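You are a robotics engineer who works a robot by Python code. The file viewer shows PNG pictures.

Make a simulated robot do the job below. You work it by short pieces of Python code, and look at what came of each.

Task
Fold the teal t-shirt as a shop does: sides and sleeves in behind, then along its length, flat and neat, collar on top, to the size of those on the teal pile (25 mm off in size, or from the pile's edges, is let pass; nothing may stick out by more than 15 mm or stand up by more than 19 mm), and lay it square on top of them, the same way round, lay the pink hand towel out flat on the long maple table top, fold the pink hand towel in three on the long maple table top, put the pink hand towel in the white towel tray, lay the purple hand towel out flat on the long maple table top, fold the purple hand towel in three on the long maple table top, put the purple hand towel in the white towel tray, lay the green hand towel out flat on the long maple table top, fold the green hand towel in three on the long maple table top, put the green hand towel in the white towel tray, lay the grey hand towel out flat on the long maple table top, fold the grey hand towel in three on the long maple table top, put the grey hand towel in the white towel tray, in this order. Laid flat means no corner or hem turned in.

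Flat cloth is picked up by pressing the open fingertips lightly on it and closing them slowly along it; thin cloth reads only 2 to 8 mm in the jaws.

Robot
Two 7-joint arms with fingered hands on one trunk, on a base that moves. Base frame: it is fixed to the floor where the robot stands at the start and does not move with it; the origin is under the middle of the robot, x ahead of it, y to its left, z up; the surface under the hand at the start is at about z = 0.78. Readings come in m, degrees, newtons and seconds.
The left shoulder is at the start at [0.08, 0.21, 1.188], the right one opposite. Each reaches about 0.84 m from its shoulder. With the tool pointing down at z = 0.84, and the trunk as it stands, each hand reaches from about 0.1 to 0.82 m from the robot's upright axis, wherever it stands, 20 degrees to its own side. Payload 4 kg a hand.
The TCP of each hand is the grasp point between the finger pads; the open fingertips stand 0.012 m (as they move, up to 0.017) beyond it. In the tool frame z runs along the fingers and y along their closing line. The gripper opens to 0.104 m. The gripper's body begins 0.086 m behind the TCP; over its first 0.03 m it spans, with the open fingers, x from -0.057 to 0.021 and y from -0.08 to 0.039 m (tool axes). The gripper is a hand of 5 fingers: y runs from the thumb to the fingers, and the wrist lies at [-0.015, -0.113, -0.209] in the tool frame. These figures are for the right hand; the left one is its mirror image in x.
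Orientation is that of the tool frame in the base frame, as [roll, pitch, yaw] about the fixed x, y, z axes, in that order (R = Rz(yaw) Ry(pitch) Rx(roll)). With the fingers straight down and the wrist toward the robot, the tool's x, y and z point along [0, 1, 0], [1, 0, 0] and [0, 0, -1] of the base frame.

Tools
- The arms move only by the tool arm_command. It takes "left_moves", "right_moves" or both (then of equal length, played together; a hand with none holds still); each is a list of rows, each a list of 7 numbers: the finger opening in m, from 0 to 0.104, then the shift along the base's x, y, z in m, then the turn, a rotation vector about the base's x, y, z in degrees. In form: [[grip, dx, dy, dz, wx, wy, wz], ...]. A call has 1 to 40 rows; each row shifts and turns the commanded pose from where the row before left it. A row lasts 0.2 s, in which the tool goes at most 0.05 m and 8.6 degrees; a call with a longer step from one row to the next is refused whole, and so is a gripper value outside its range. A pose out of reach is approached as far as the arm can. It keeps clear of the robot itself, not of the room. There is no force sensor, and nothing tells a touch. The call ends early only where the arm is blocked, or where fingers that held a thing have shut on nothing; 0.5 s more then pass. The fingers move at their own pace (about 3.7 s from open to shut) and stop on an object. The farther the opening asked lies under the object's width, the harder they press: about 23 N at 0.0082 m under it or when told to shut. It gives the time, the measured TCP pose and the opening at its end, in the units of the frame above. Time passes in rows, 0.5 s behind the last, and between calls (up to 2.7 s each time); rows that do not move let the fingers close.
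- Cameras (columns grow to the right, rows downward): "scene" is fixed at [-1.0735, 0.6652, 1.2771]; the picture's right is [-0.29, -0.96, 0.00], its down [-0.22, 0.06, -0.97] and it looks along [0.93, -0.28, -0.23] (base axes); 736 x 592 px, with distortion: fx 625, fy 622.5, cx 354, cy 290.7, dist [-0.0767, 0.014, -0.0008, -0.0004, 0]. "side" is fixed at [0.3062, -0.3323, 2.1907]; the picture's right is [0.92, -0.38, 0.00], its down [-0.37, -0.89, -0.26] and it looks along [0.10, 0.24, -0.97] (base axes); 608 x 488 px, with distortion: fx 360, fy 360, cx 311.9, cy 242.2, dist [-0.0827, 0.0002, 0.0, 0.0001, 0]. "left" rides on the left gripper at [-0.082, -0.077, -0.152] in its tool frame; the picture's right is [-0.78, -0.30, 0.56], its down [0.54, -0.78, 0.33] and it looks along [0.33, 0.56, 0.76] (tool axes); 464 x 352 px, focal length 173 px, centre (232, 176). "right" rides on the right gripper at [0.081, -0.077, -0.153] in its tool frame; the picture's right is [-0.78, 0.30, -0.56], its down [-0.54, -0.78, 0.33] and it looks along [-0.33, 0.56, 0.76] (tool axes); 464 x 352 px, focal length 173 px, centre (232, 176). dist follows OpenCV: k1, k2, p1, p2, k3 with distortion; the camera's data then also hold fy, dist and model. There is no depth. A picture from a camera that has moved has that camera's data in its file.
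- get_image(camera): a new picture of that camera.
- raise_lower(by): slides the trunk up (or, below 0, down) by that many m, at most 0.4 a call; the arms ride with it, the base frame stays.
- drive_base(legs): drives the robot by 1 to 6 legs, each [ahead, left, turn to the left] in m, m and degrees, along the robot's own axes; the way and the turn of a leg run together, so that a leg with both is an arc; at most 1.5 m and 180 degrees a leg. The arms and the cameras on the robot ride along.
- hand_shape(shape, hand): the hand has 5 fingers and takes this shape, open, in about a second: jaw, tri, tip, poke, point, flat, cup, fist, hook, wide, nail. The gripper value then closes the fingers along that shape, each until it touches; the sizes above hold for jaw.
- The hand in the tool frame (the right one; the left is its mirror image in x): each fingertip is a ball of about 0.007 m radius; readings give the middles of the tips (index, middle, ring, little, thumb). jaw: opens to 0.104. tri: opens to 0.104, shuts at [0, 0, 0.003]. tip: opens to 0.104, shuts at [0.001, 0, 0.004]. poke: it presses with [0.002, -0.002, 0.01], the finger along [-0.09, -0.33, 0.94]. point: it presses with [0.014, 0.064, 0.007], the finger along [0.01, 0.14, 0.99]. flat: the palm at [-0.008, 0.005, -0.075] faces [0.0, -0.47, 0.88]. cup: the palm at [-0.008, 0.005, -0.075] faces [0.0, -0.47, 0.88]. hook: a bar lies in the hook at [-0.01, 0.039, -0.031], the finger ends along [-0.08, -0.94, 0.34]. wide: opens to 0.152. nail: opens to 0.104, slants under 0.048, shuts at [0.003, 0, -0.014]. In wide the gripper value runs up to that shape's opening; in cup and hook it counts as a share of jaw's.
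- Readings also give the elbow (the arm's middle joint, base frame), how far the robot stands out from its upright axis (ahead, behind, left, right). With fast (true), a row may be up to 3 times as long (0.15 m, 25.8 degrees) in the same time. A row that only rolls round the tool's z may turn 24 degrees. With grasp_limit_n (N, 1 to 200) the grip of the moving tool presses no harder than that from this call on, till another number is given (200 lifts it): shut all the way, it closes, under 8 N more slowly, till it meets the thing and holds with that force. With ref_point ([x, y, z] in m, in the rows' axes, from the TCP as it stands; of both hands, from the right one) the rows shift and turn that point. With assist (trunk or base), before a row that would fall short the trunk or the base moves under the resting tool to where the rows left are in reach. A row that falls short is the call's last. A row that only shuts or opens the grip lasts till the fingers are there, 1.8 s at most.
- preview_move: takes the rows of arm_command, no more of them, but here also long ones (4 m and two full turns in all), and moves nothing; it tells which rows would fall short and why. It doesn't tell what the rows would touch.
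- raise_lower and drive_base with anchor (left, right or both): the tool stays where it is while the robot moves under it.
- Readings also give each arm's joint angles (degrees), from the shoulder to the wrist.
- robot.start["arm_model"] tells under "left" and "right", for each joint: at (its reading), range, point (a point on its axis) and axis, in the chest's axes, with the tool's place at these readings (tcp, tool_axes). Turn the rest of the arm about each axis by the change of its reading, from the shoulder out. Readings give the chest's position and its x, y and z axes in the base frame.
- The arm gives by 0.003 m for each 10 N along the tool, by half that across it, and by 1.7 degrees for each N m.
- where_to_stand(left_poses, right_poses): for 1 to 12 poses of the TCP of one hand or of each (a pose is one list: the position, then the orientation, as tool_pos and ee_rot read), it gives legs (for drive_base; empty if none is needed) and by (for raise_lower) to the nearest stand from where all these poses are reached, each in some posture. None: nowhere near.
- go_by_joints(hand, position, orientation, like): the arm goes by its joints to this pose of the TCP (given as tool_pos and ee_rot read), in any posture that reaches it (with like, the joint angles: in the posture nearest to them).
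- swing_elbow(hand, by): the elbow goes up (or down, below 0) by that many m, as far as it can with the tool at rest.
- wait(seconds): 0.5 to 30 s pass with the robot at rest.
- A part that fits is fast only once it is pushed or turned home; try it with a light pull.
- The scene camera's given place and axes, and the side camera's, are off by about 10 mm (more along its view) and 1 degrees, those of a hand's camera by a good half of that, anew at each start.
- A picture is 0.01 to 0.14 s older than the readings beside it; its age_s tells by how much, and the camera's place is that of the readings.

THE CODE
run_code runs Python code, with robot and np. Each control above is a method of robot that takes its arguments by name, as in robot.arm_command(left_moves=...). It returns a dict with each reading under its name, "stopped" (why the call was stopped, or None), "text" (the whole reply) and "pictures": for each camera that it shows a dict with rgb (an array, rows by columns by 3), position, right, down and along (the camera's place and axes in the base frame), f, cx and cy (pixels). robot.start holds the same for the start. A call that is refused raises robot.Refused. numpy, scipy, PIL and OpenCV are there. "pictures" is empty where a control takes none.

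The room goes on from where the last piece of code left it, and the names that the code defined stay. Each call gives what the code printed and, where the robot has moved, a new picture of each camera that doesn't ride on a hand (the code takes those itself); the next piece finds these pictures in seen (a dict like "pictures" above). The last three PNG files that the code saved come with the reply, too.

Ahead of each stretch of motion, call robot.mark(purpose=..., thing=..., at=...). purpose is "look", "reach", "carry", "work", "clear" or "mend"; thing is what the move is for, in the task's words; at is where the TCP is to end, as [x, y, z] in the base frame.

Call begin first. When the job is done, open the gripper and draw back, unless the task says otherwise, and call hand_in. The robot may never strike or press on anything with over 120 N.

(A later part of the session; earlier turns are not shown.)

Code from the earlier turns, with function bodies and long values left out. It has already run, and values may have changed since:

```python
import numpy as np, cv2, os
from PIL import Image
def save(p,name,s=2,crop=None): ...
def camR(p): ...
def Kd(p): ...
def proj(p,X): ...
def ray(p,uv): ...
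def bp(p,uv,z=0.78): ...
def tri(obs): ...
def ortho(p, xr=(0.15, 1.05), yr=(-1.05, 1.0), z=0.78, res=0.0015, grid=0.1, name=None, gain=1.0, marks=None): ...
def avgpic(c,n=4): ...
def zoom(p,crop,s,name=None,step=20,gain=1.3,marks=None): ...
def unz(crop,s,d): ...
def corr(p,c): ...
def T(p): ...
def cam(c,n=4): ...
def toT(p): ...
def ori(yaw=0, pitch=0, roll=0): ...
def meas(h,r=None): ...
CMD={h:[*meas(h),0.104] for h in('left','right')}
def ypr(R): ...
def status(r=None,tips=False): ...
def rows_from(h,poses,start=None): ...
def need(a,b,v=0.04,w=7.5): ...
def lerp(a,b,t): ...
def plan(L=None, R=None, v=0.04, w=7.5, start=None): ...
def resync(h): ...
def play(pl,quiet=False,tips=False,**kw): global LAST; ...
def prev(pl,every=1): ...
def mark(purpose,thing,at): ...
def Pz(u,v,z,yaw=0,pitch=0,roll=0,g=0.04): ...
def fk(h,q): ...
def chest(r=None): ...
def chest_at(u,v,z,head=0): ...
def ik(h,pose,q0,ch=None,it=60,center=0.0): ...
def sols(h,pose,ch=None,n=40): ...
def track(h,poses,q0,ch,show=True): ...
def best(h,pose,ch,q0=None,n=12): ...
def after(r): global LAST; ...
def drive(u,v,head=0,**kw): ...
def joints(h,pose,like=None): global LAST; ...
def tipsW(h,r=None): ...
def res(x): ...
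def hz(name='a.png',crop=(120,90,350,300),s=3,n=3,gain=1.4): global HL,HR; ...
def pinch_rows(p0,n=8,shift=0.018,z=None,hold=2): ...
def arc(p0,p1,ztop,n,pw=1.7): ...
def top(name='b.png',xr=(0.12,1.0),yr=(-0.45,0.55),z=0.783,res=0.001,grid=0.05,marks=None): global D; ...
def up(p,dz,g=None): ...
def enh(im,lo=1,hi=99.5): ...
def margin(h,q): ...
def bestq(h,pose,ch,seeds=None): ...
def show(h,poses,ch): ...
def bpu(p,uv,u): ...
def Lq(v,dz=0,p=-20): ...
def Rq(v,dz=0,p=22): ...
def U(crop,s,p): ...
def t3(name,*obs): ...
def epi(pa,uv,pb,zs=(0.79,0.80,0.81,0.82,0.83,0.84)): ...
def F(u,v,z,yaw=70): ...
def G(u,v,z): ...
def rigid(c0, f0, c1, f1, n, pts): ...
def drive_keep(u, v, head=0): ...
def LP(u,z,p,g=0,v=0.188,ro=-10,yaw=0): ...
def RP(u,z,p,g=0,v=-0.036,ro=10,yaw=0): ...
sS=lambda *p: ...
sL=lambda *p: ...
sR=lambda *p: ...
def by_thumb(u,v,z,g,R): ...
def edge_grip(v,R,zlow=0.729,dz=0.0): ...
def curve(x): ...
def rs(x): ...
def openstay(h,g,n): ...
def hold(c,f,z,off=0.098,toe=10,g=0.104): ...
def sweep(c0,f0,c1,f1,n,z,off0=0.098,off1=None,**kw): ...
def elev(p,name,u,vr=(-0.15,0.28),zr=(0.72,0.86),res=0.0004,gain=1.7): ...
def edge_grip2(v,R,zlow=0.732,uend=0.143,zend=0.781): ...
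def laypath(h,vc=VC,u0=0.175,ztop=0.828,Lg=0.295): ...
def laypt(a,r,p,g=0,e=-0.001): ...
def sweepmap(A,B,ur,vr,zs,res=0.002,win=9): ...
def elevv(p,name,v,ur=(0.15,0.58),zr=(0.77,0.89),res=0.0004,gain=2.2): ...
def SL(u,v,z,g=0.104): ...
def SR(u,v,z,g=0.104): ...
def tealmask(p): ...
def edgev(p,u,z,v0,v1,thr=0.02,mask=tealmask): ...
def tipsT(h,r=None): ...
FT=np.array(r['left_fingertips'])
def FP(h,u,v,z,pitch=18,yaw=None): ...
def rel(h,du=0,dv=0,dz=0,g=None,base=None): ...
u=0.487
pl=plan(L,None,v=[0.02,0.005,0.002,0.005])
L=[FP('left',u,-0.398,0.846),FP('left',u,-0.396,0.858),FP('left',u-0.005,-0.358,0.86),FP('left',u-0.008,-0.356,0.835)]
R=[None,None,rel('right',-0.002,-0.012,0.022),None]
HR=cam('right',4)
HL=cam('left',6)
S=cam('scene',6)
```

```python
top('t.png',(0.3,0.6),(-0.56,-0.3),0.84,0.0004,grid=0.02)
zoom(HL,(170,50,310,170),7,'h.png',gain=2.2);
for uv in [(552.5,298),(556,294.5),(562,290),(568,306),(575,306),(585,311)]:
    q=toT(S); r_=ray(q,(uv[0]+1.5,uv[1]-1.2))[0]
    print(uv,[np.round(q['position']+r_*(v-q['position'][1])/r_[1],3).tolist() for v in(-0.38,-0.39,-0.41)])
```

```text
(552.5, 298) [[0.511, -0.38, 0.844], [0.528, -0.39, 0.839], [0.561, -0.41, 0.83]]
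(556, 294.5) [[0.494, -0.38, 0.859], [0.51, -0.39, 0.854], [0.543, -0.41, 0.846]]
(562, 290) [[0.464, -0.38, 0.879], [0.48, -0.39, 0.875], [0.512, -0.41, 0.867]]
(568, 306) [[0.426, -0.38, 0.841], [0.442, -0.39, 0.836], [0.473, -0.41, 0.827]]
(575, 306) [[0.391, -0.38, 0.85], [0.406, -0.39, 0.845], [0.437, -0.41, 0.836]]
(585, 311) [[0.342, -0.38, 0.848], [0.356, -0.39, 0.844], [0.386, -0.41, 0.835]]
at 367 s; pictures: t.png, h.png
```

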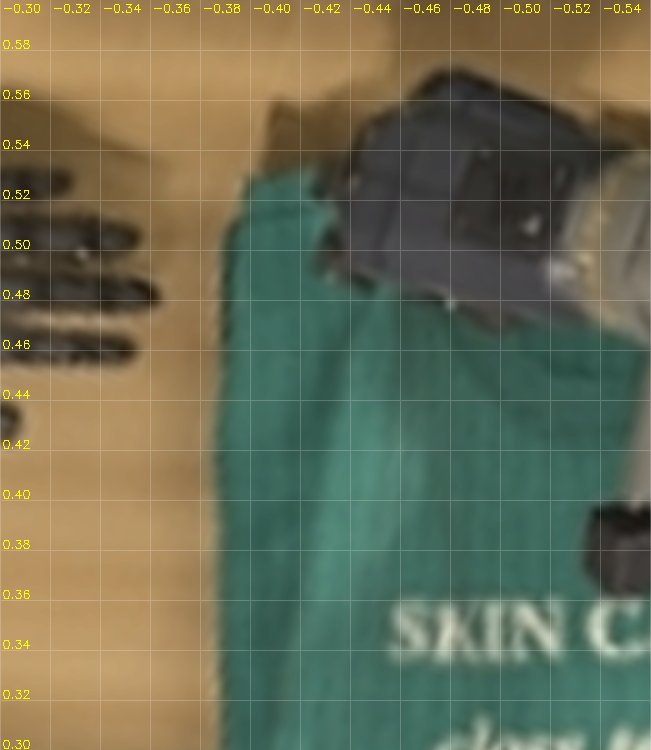

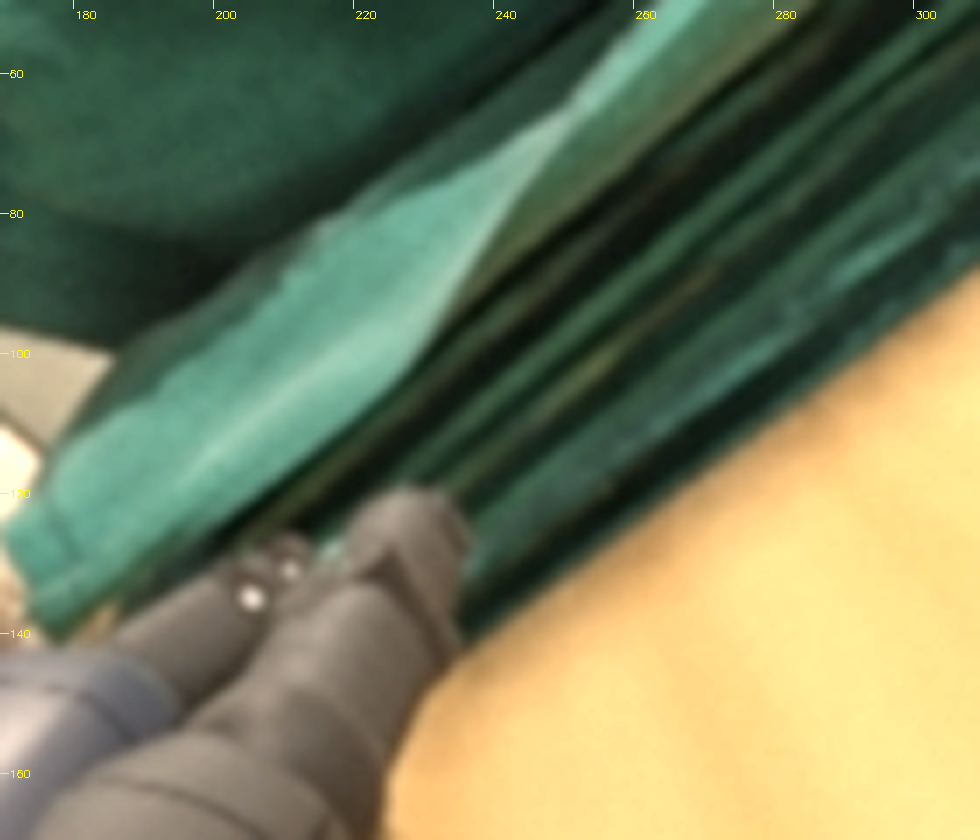

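```python
FT[1]=[0.0114,0.1032,-0.0165]
u=0.478
L=[FP('left',u,-0.365,0.868),FP('left',u,-0.400,0.868),FP('left',u,-0.402,0.8445),FP('left',u,-0.386,0.8445),FP('left',u,-0.384,0.856),FP('left',u,-0.358,0.856),FP('left',u,-0.358,0.824)]
play(plan(L,None,v=[0.02,0.02,0.008,0.005,0.006,0.015,0.016]),tips=True); print(np.round(tipsT('left'),4))
HL=cam('left',6); zoom(HL,(160,30,310,160),6,'h.png',gain=2.2)
S=cam('scene',6); zoom(S,(530,260,630,330),10,'s.png',gain=2.2,step=10)
top('t.png',(0.3,0.6),(-0.56,-0.3),0.84,0.0005,grid=0.02)
```

```text
left pos [ 0.4676 -0.2641  0.7754] err mm [ 1.   0.8 -1. ] ypr [-90.1  18.5  -0.2] w 0.0 q [45, 62, -89, 33, 128, -85, -114] elb [ 0.2  -0.12  1.05]
   tips [[-0.0127, 0.0964, -0.0244], [0.01, 0.1056, -0.0206], [0.0333, 0.098, -0.0237], [0.0554, 0.0727, -0.033], [-0.0408, 0.0559, -0.0473]] low z [0.8222 0.8214 0.8219 0.8226 0.8311]
right pos [ 0.4797 -0.4517  0.9305] err mm [0.9 0.4 0. ] ypr [68.   1.5 -0.2] w 0.0049 q [15, 78, -85, 75, 84, -54, -11] elb [ 0.31 -0.84  1.13]
   tips [[0.0091, 0.0112, 0.005], [-0.0121, 0.0091, 0.0031], [-0.0266, 0.0044, 0.0016], [-0.0429, 0.0065, -0.0117], [0.0038, -0.0046, 0.0013]] low z [0.9188 0.9207 0.9221 0.9355 0.9221]
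t 370.8 base [-0.0802, -0.524, -3.5] chest z 1.1902 stopped None
[[ 0.4548 -0.3477  0.8292]
 [ 0.4775 -0.3577  0.8284]
 [ 0.5008 -0.3496  0.8289]
 [ 0.523  -0.3227  0.8296]
 [ 0.4269 -0.302   0.8381]]
at 371 s; pictures: scene, side, h.png, s.png, t.png
```

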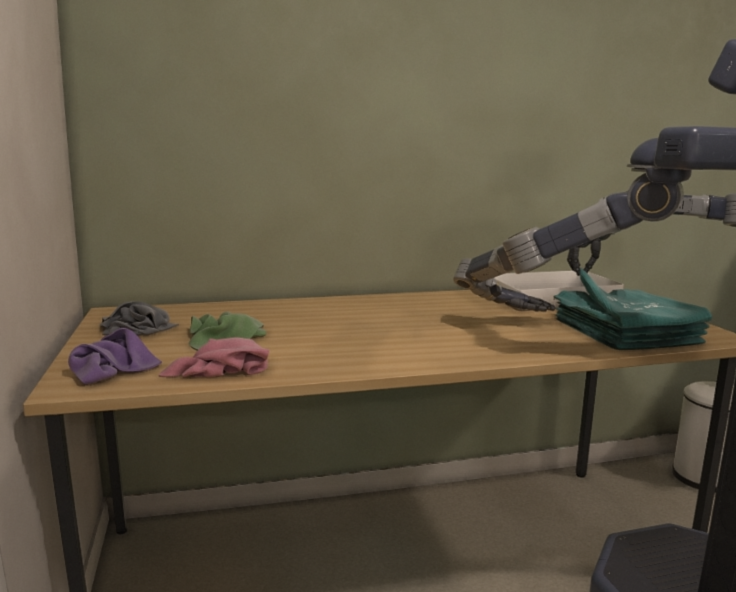

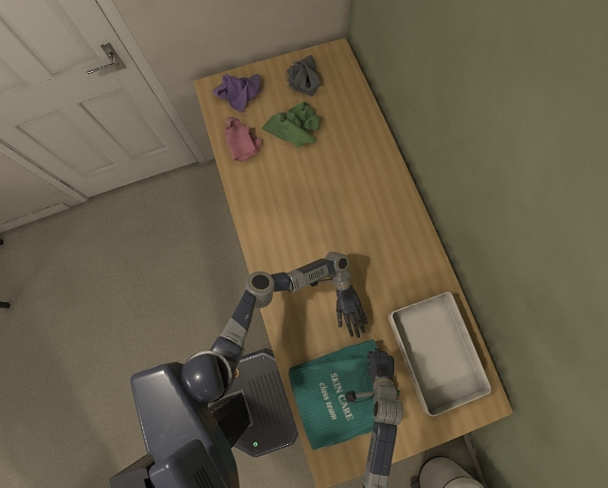

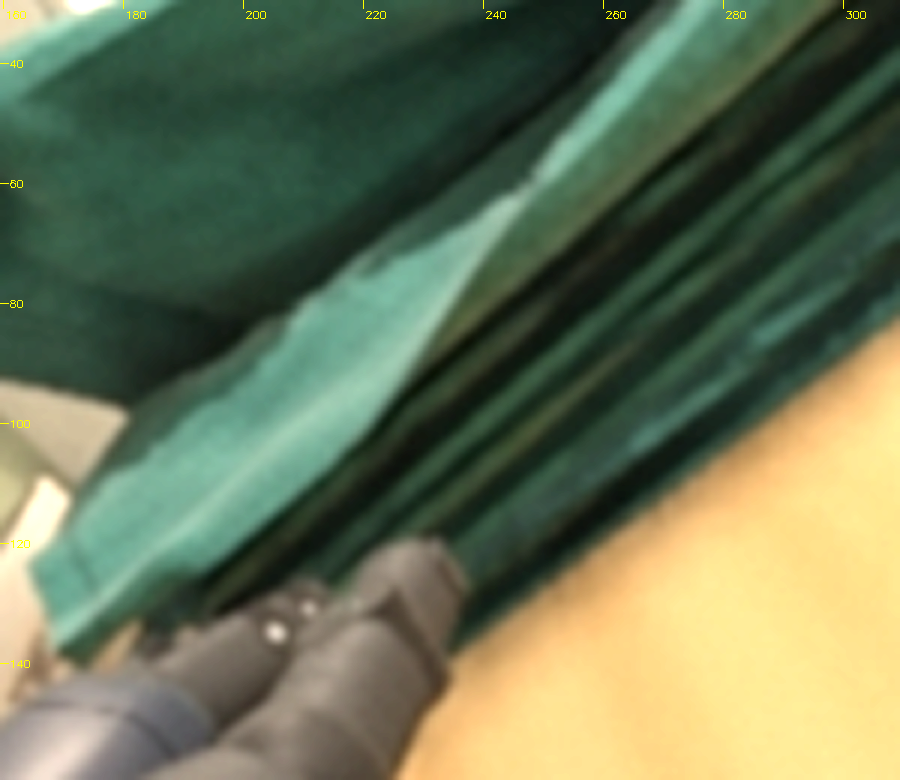

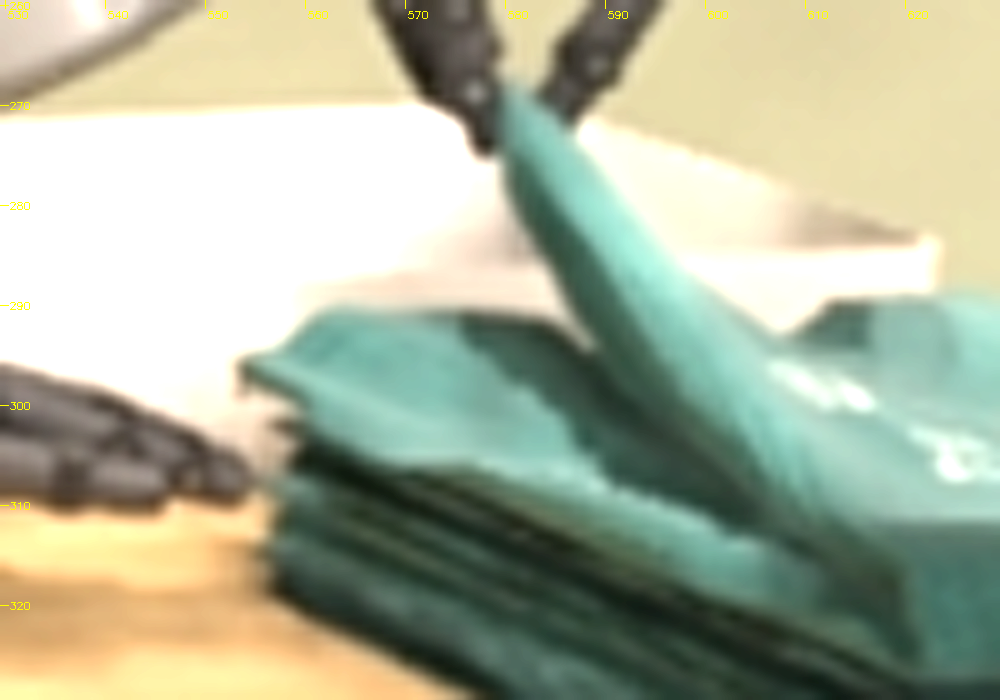

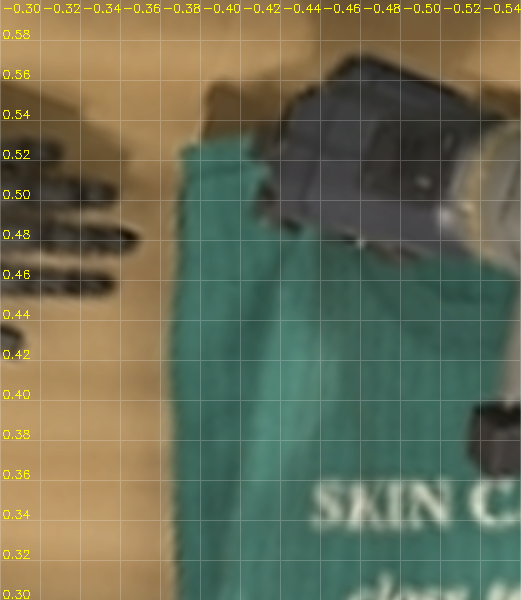

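```python
top('t.png',(0.14,0.64),(-0.76,-0.3),0.845,0.0006)
HR=cam('right',6); zoom(HR,(0,60,330,352),3,'r.png',gain=1.8)
print(np.round(toT(HL)['position'],3))
zoom(HL,(120,0,464,200),3.5,'h.png',gain=2.4);
```

```text
[ 0.393 -0.147  0.897]
at 371 s; pictures: t.png, r.png, h.png
```

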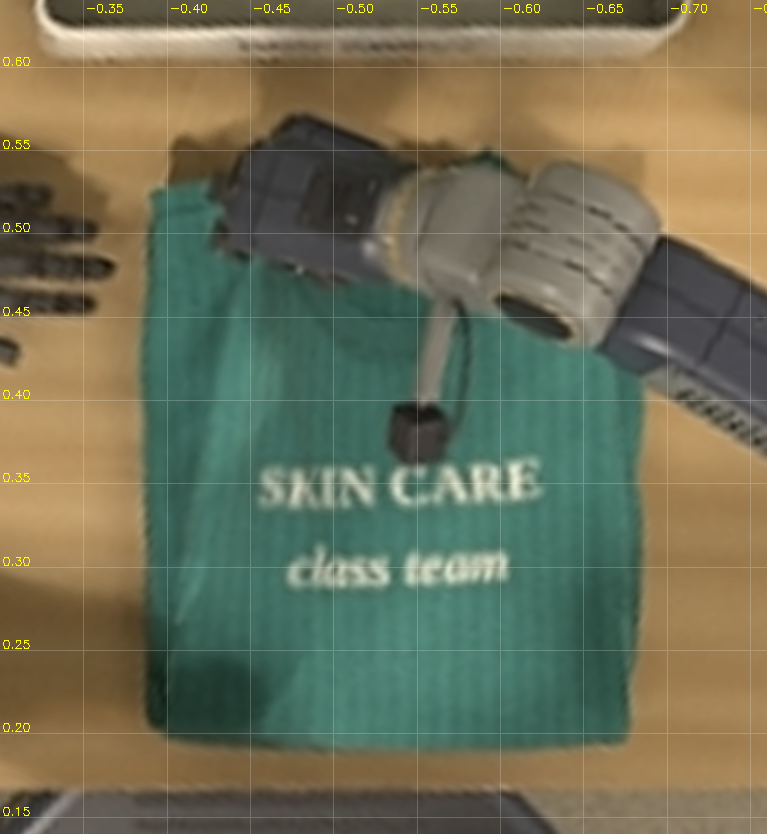

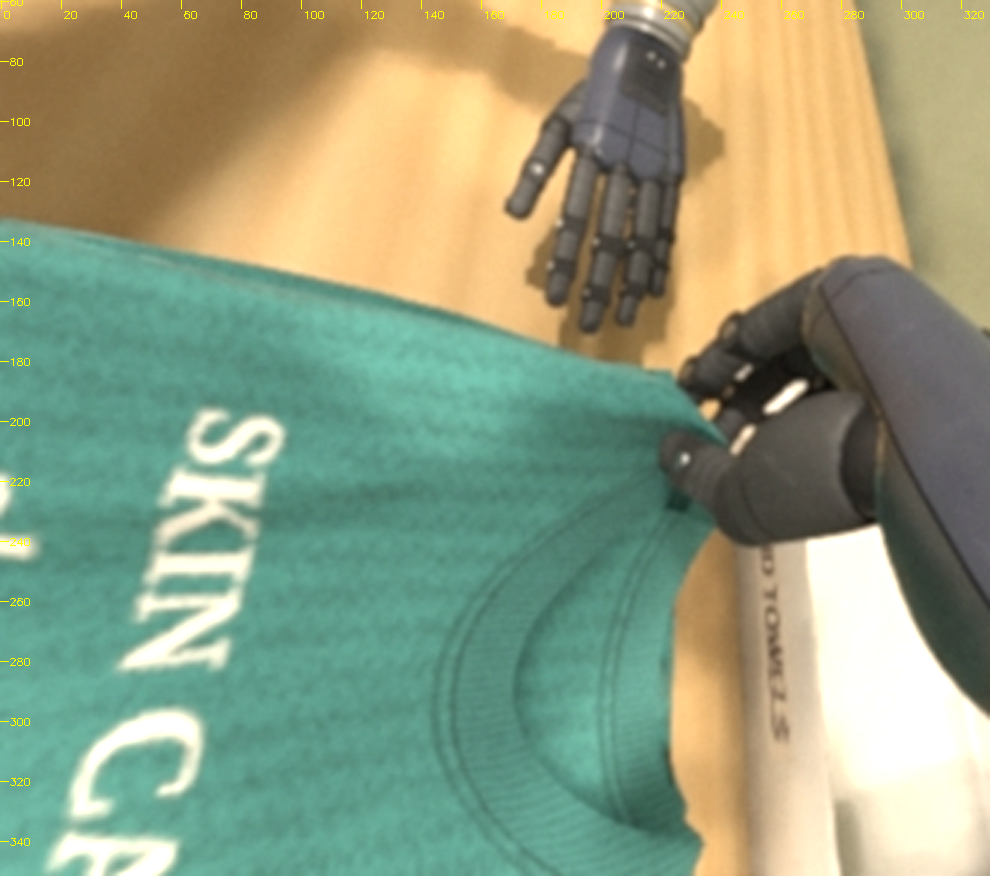

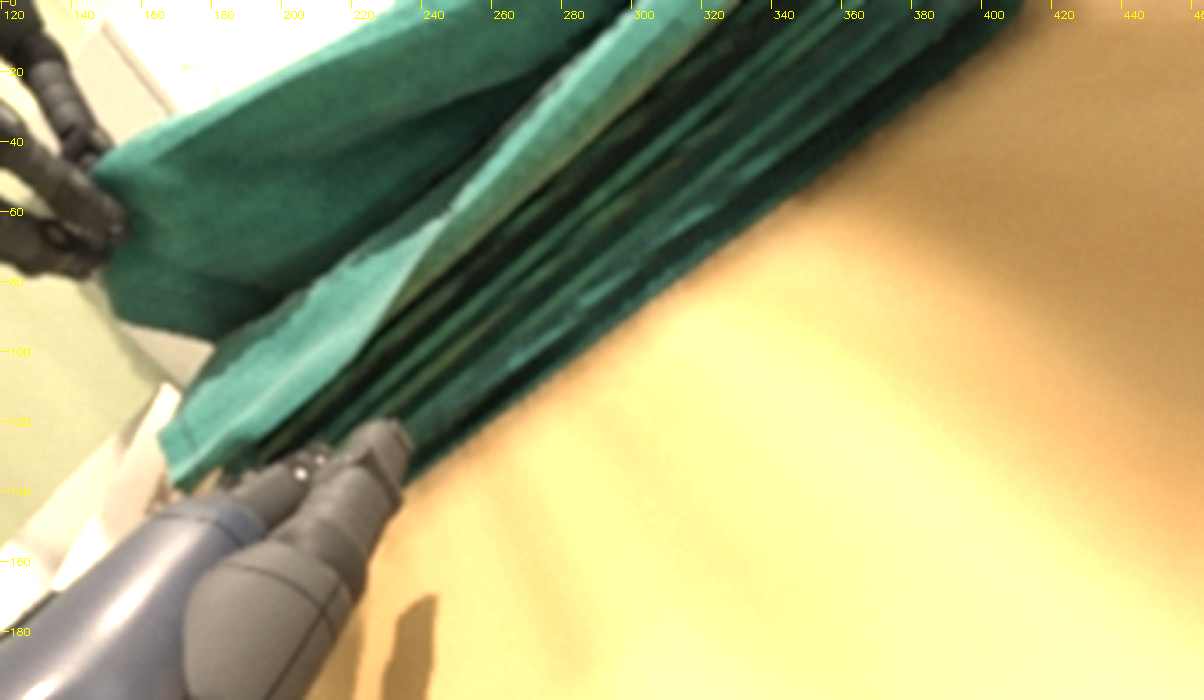

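```python
FT[1]=[0.0105,0.1048,-0.019]
u=0.474
pts=[(-0.382,0.827),(-0.383,0.843),(-0.390,0.853),(-0.400,0.859),(-0.413,0.860)]
L=[FP('left',u,v,z) for v,z in pts]
play(plan(L,None,v=[0.008,0.004,0.004,0.004,0.004]),tips=True); print(np.round(tipsT('left'),4))
HL=cam('left',6); zoom(HL,(140,20,330,180),5,'h.png',gain=2.4)
S=cam('scene',6); zoom(S,(530,260,630,330),10,'s.png',gain=2.2,step=10);
```

```text
left pos [ 0.4648 -0.3187  0.8081] err mm [ 1.3  0.5 -1.4] ypr [-90.   18.4  -0.2] w 0.0 q [49, 64, -92, 50, 128, -76, -102] elb [ 0.19 -0.1   1.06]
   tips [[-0.0127, 0.0964, -0.0244], [0.0099, 0.1063, -0.0187], [0.0333, 0.098, -0.0237], [0.0538, 0.0737, -0.0342], [-0.0408, 0.0559, -0.0473]] low z [0.8547 0.8524 0.8544 0.8566 0.8638]
right pos [ 0.4796 -0.4518  0.9305] err mm [0.8 0.3 0. ] ypr [68.   1.5 -0.2] w 0.0049 q [15, 78, -85, 75, 84, -54, -11] elb [ 0.31 -0.84  1.12]
   tips [[0.0091, 0.0112, 0.005], [-0.0121, 0.0091, 0.0031], [-0.0266, 0.0044, 0.0016], [-0.0429, 0.0065, -0.0117], [0.0038, -0.0046, 0.0013]] low z [0.9188 0.9207 0.9221 0.9355 0.9221]
t 375.0 base [-0.0802, -0.524, -3.5] chest z 1.1894 stopped None
[[ 0.4522 -0.4024  0.8617]
 [ 0.4748 -0.4137  0.8594]
 [ 0.4982 -0.4042  0.8614]
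 [ 0.5188 -0.3779  0.8636]
 [ 0.4242 -0.3567  0.8708]]
at 375 s; pictures: scene, side, h.png, s.png
```

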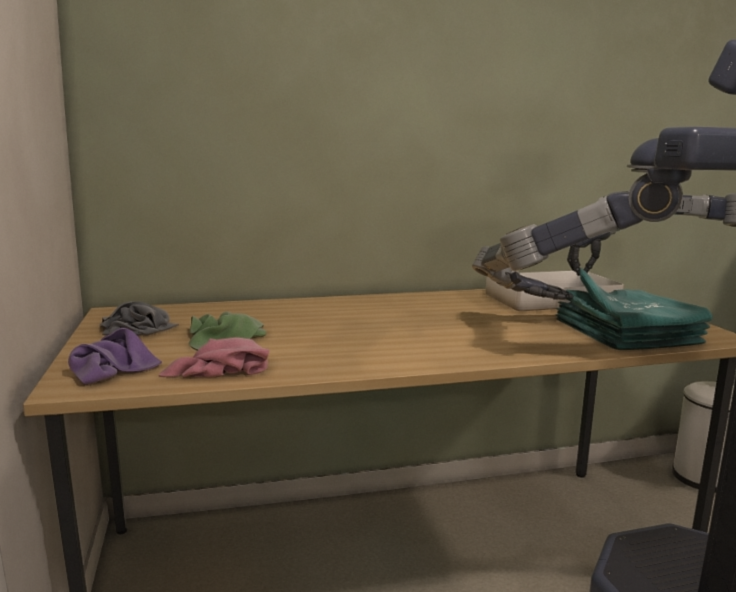

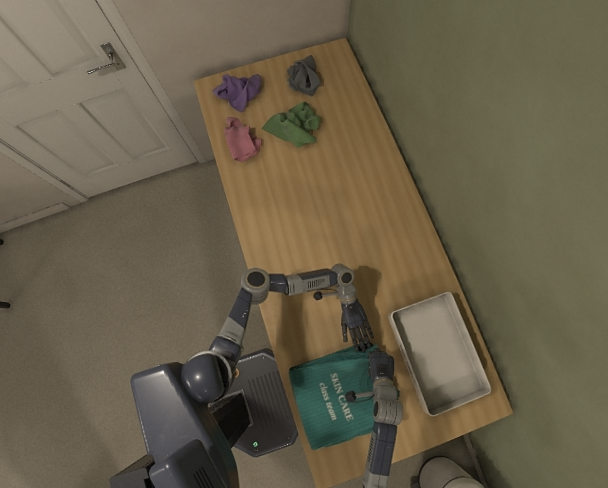

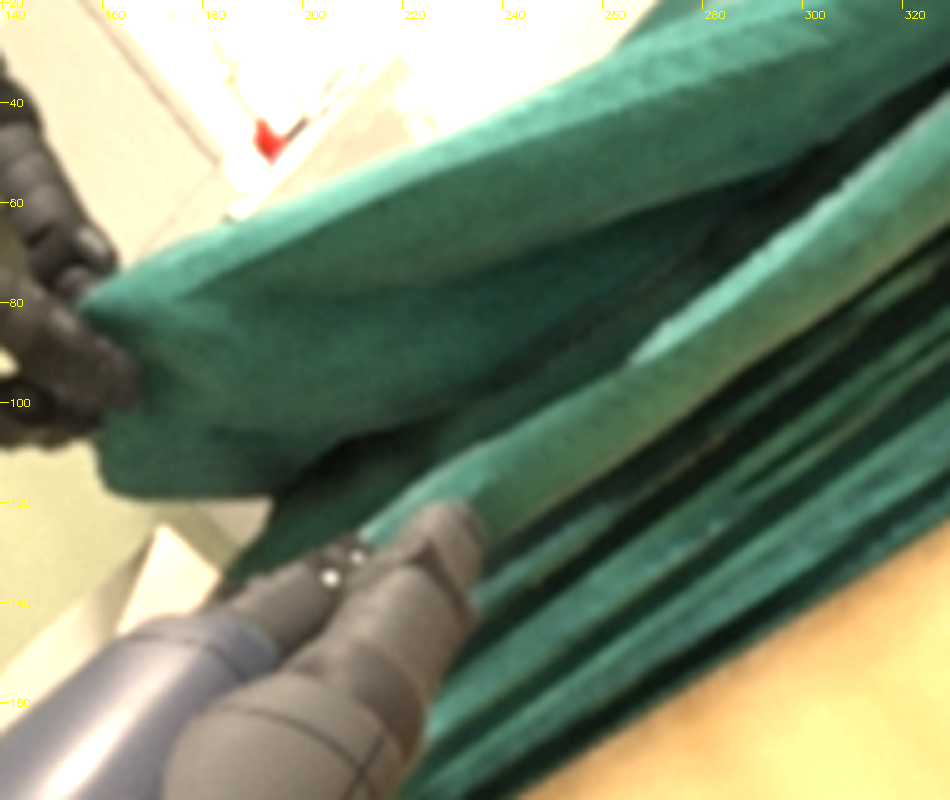

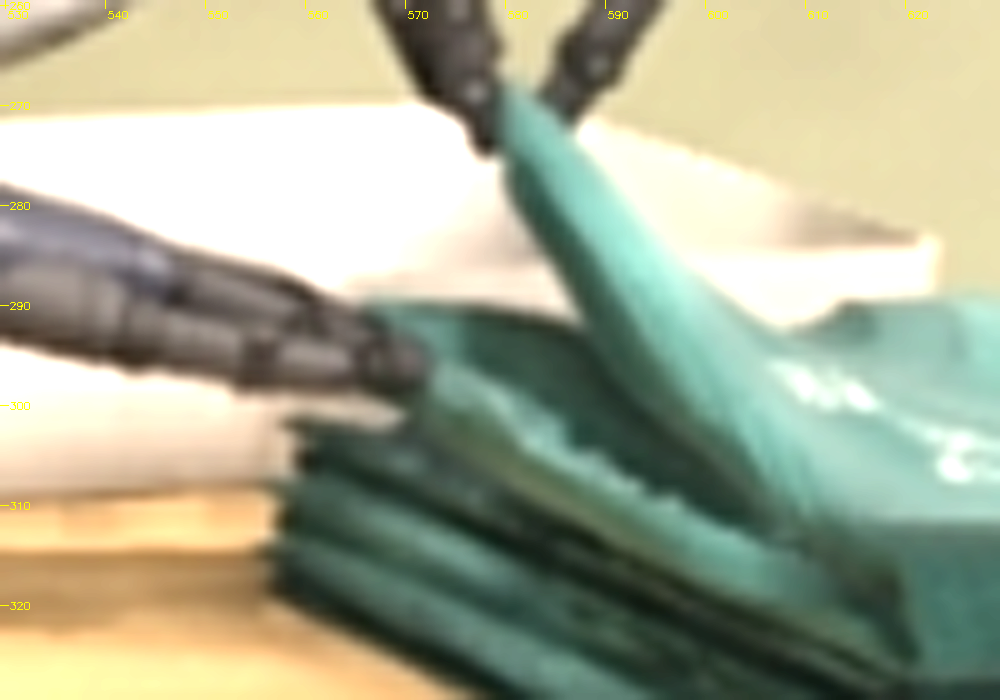

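```python
pts=[(-0.421,0.868),(-0.432,0.870),(-0.438,0.861),(-0.440,0.849)]
L=[FP('left',u,v,z) for v,z in pts]
play(plan(L,None,v=0.004),tips=True); print(np.round(tipsT('left'),4))
HL=cam('left',6); zoom(HL,(140,20,330,180),5,'h.png',gain=2.4)
S=cam('scene',6); zoom(S,(530,260,630,330),10,'s.png',gain=2.2,step=10)
top('t.png',(0.3,0.6),(-0.56,-0.3),0.84,0.0005,grid=0.02)
```

```text
left pos [ 0.4652 -0.346   0.7975] err mm [ 1.7  0.2 -1. ] ypr [-90.1  18.5  -0.2] w 0.0 q [47, 62, -93, 51, 128, -73, -101] elb [ 0.2  -0.11  1.05]
   tips [[-0.0121, 0.097, -0.0243], [0.0101, 0.1061, -0.0195], [0.0333, 0.098, -0.0237], [0.0536, 0.0731, -0.0329], [-0.0408, 0.0559, -0.0473]] low z [0.8444 0.8426 0.844  0.8447 0.8532]
right pos [ 0.4796 -0.4519  0.9306] err mm [0.8 0.2 0.1] ypr [68.   1.5 -0.2] w 0.0049 q [15, 78, -85, 75, 84, -54, -11] elb [ 0.31 -0.84  1.13]
   tips [[0.0091, 0.0112, 0.005], [-0.0121, 0.0091, 0.0031], [-0.0266, 0.0044, 0.0016], [-0.0429, 0.0065, -0.0117], [0.0038, -0.0046, 0.0013]] low z [0.9189 0.9208 0.9222 0.9356 0.9222]
t 377.8 base [-0.0802, -0.524, -3.5] chest z 1.19 stopped None
[[ 0.453  -0.4303  0.8514]
 [ 0.4752 -0.4405  0.8496]
 [ 0.4984 -0.4315  0.851 ]
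 [ 0.5188 -0.4051  0.8517]
 [ 0.4245 -0.3839  0.8602]]
at 378 s; pictures: scene, side, h.png, s.png, t.png
```

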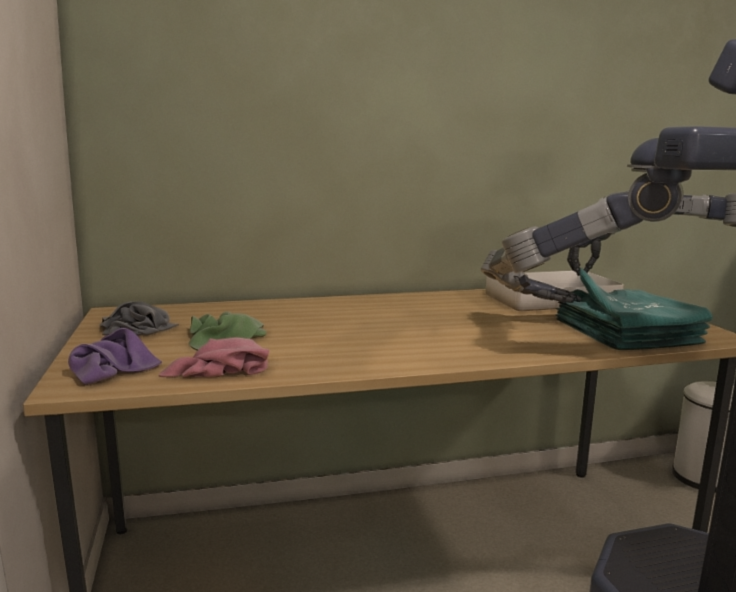

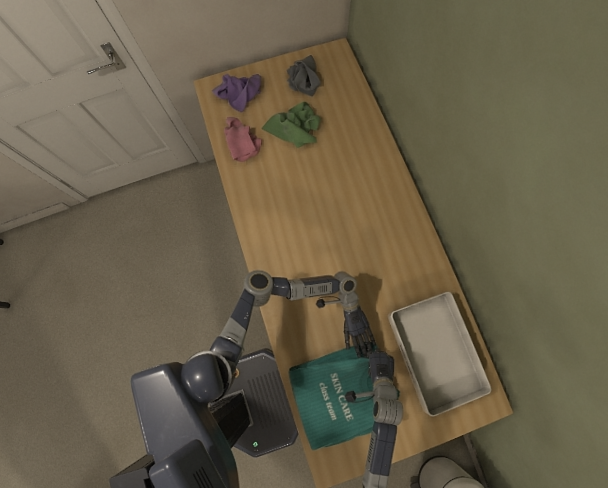

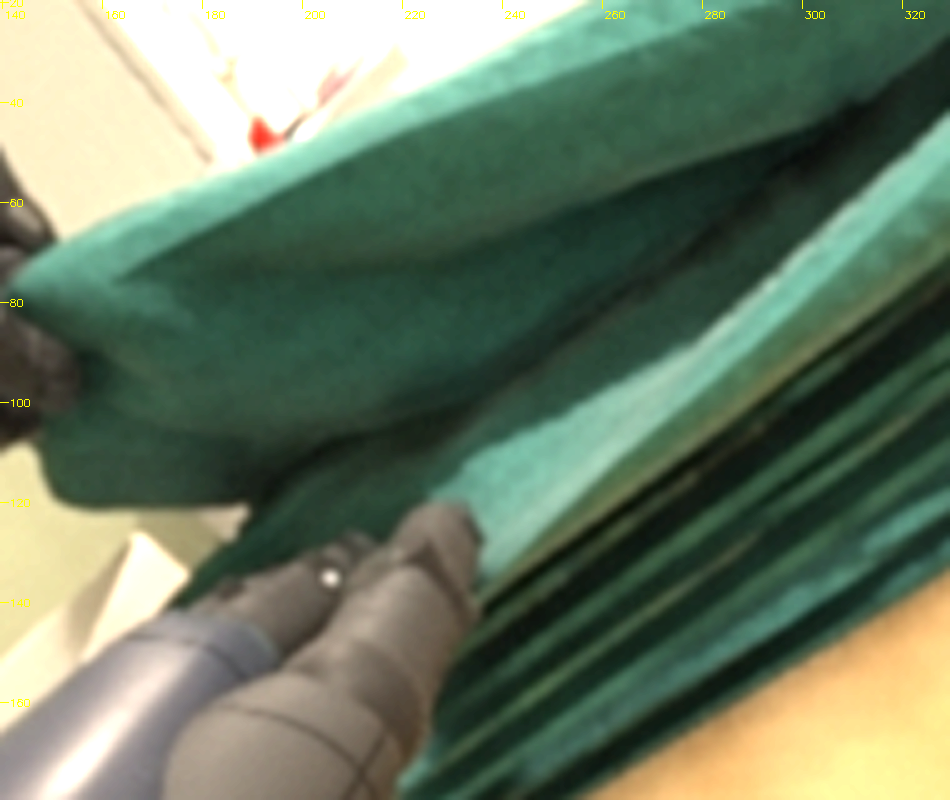

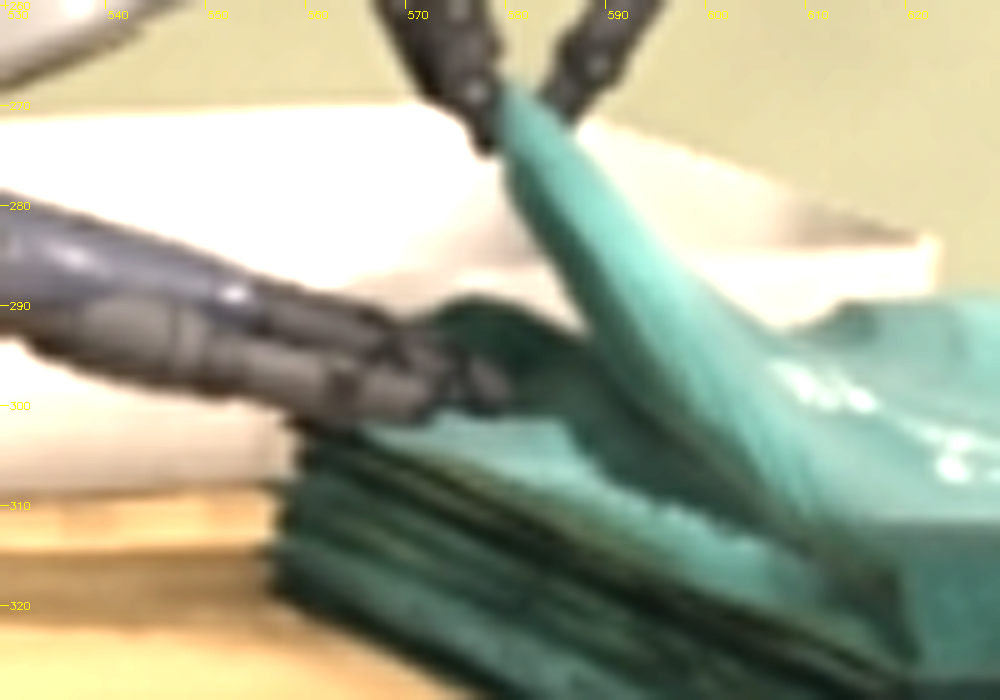

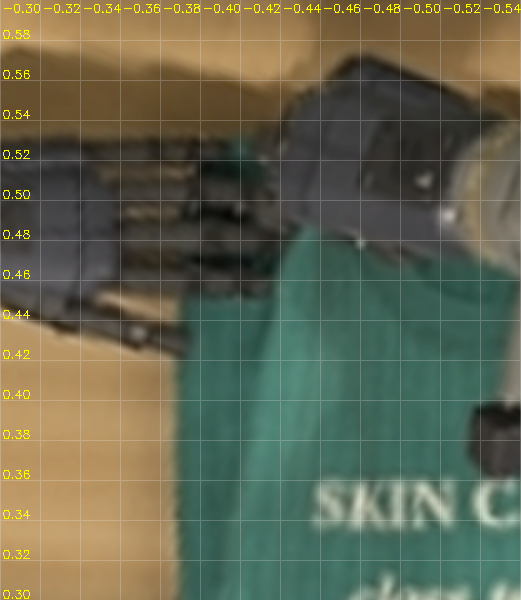

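```python
L=[FP('left',u,-0.441,0.8465),FP('left',u,-0.453,0.8465),None,None]
pR=CMD['right']
R=[None,None,(np.array([0.482,-0.444,0.905]),pR[1],0),(np.array([0.484,-0.441,0.886]),pR[1],0)]
play(plan(L,R,v=[0.003,0.004,0.008,0.006]),tips=True)
HL=cam('left',6); zoom(HL,(140,20,330,180),5,'h.png',gain=2.4)
S=cam('scene',6); zoom(S,(530,260,650,330),9,'s.png',gain=2.2,step=10)
HR=cam('right',4); zoom(HR,(60,110,330,352),3.6,'r.png',gain=1.8);
```

```text
left pos [ 0.4651 -0.359   0.7959] err mm [ 1.6  0.2 -0.1] ypr [-90.   18.7  -0.1] w 0.0959 q [46, 62, -92, 52, 127, -71, -100] elb [ 0.2  -0.11  1.05]
   tips [[-0.0118, 0.0971, -0.0245], [0.011, 0.106, -0.0194], [0.0333, 0.098, -0.0237], [0.0548, 0.0735, -0.033], [-0.0408, 0.0559, -0.0473]] low z [0.8433 0.8412 0.8427 0.8436 0.8517]
right pos [ 0.4839 -0.4408  0.8859] err mm [-0.1  0.2 -0.1] ypr [68.   1.5 -0.2] w 0.0049 q [12, 74, -88, 70, 82, -49, -14] elb [ 0.31 -0.82  1.11]
   tips [[0.0091, 0.0112, 0.005], [-0.0121, 0.0091, 0.0031], [-0.0266, 0.0044, 0.0016], [-0.0429, 0.0065, -0.0117], [0.0038, -0.0046, 0.0013]] low z [0.8742 0.8761 0.8775 0.8909 0.8775]
t 380.7 base [-0.0802, -0.524, -3.5] chest z 1.1898 stopped None
at 381 s; pictures: scene, side, h.png, s.png, r.png
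```

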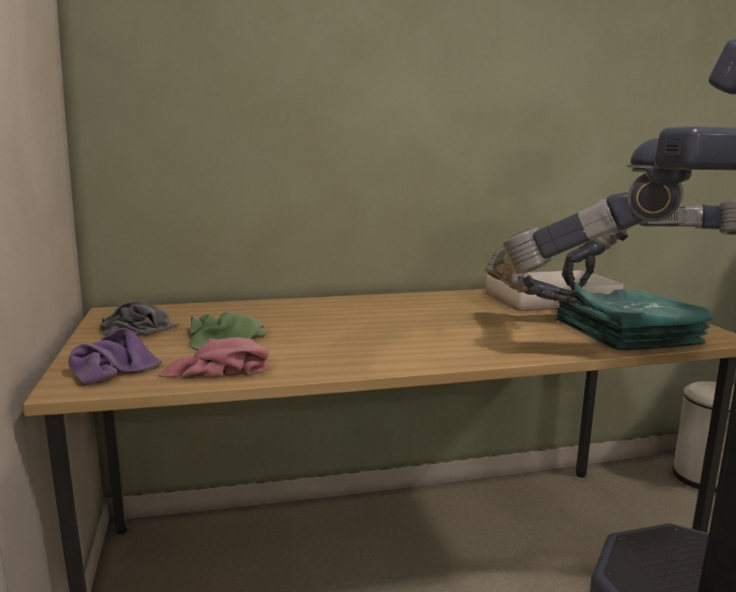

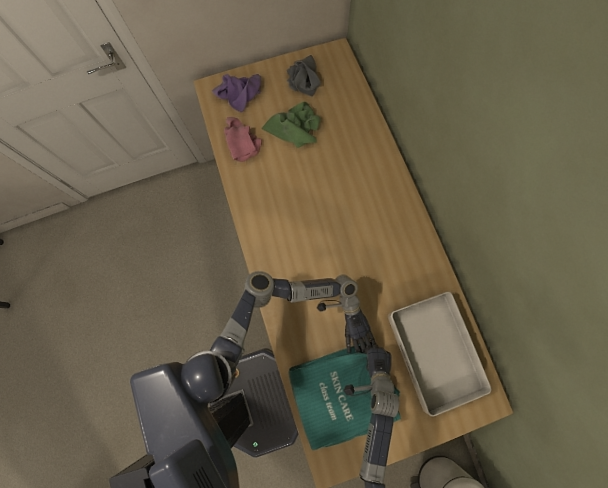

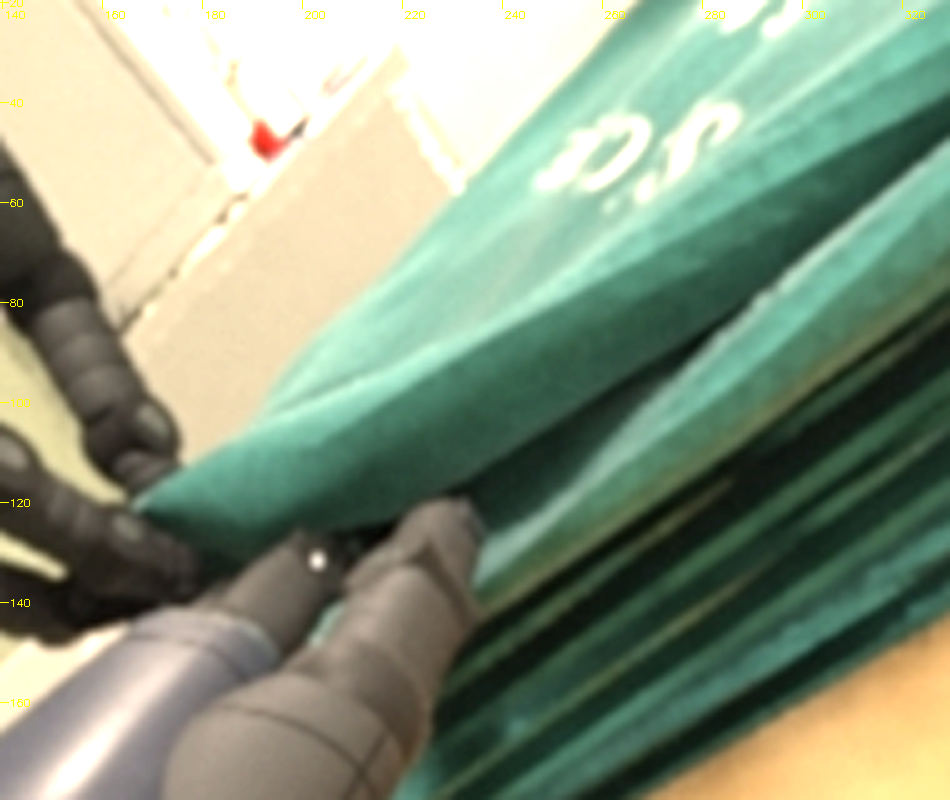

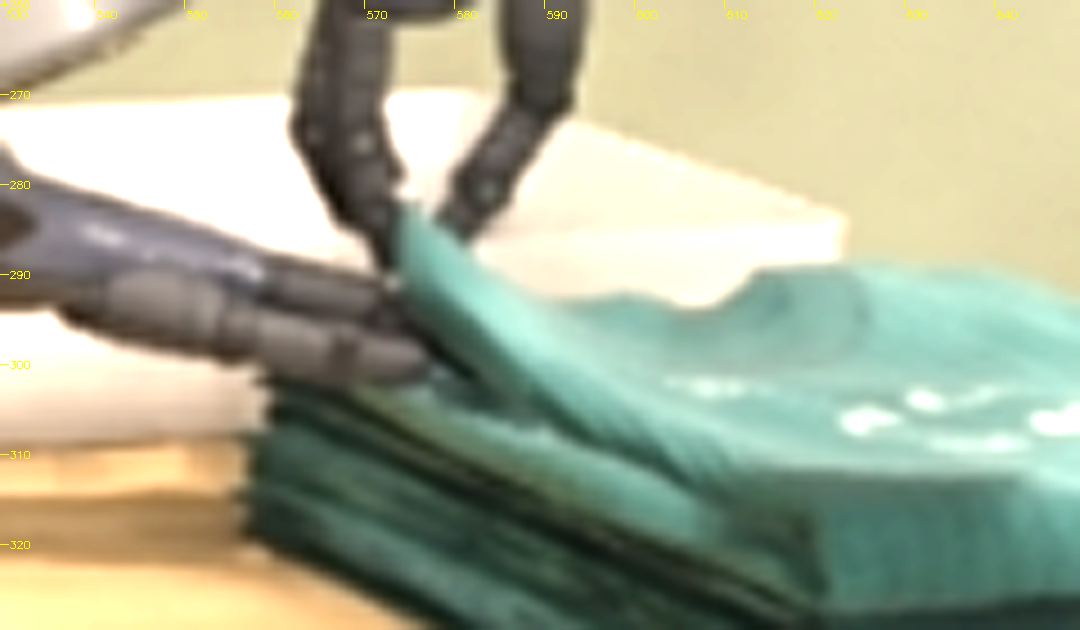

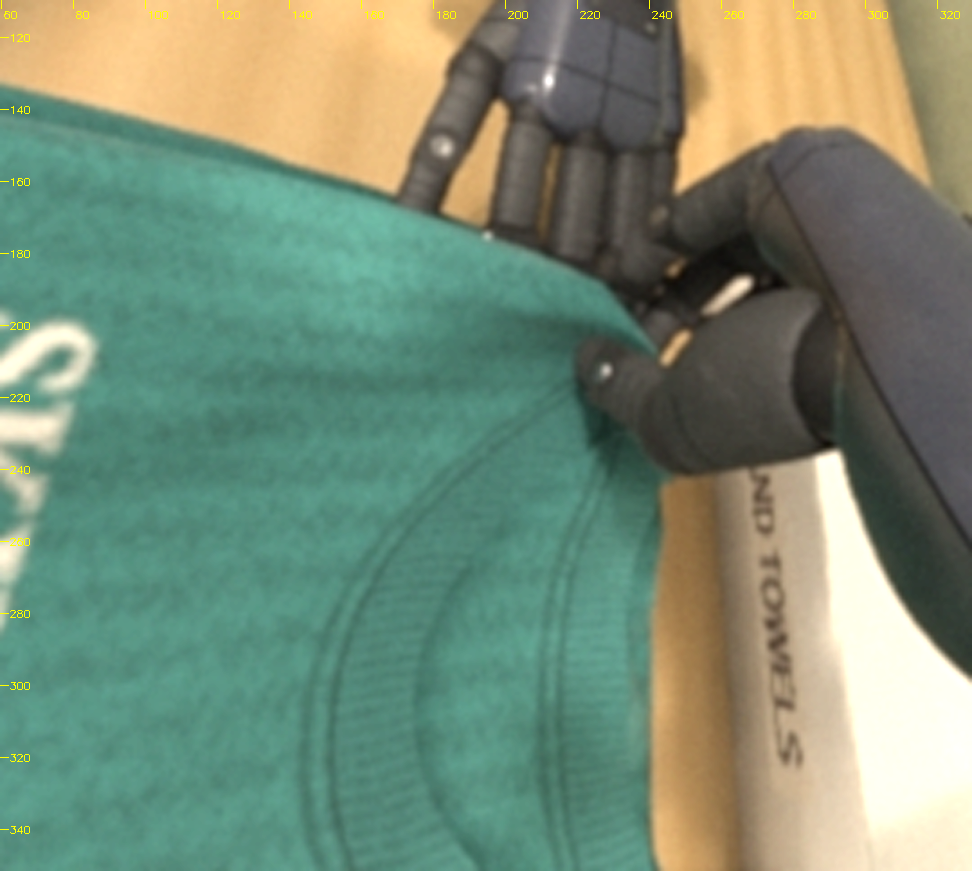

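```python
R=[rel('right',0,0,0.001*i,g=0.005*i) for i in range(1,7)]+[rel('right',0,-0.03,0.03,g=0.03)]
play(plan(None,R,v=0.015),tips=True)
HL=cam('left',6); zoom(HL,(140,20,330,180),5,'h.png',gain=2.4)
S=cam('scene',6); zoom(S,(530,260,650,330),9,'s.png',gain=2.2,step=10)
HR=cam('right',4); zoom(HR,(60,110,330,352),3.6,'r.png',gain=1.8);
```

```text
left pos [ 0.4649 -0.3588  0.796 ] err mm [ 1.4  0.4 -0. ] ypr [-89.9  18.8  -0.1] w 0.0959 q [46, 62, -92, 52, 127, -71, -100] elb [ 0.2  -0.11  1.05]
   tips [[-0.0109, 0.0965, -0.025], [0.0108, 0.1053, -0.018], [0.0333, 0.098, -0.0237], [0.0535, 0.073, -0.034], [-0.0408, 0.0559, -0.0473]] low z [0.8438 0.84   0.843  0.8446 0.8519]
right pos [ 0.4845 -0.4713  0.9159] err mm [ 0.5 -0.3 -0.1] ypr [68.1  1.6 -0.2] w 0.0318 q [18, 76, -85, 75, 84, -53, -15] elb [ 0.3  -0.85  1.12]
   tips [[0.0057, 0.0223, 0.0041], [-0.0104, 0.0223, 0.0044], [-0.0266, 0.0223, -0.0006], [-0.0422, 0.0235, -0.0118], [0.0, -0.0232, 0.0028]] low z [0.9054 0.9052 0.9102 0.9215 0.9055]
t 383.0 base [-0.0802, -0.524, -3.5] chest z 1.1898 stopped None
at 383 s; pictures: scene, side, h.png, s.png, r.png
```

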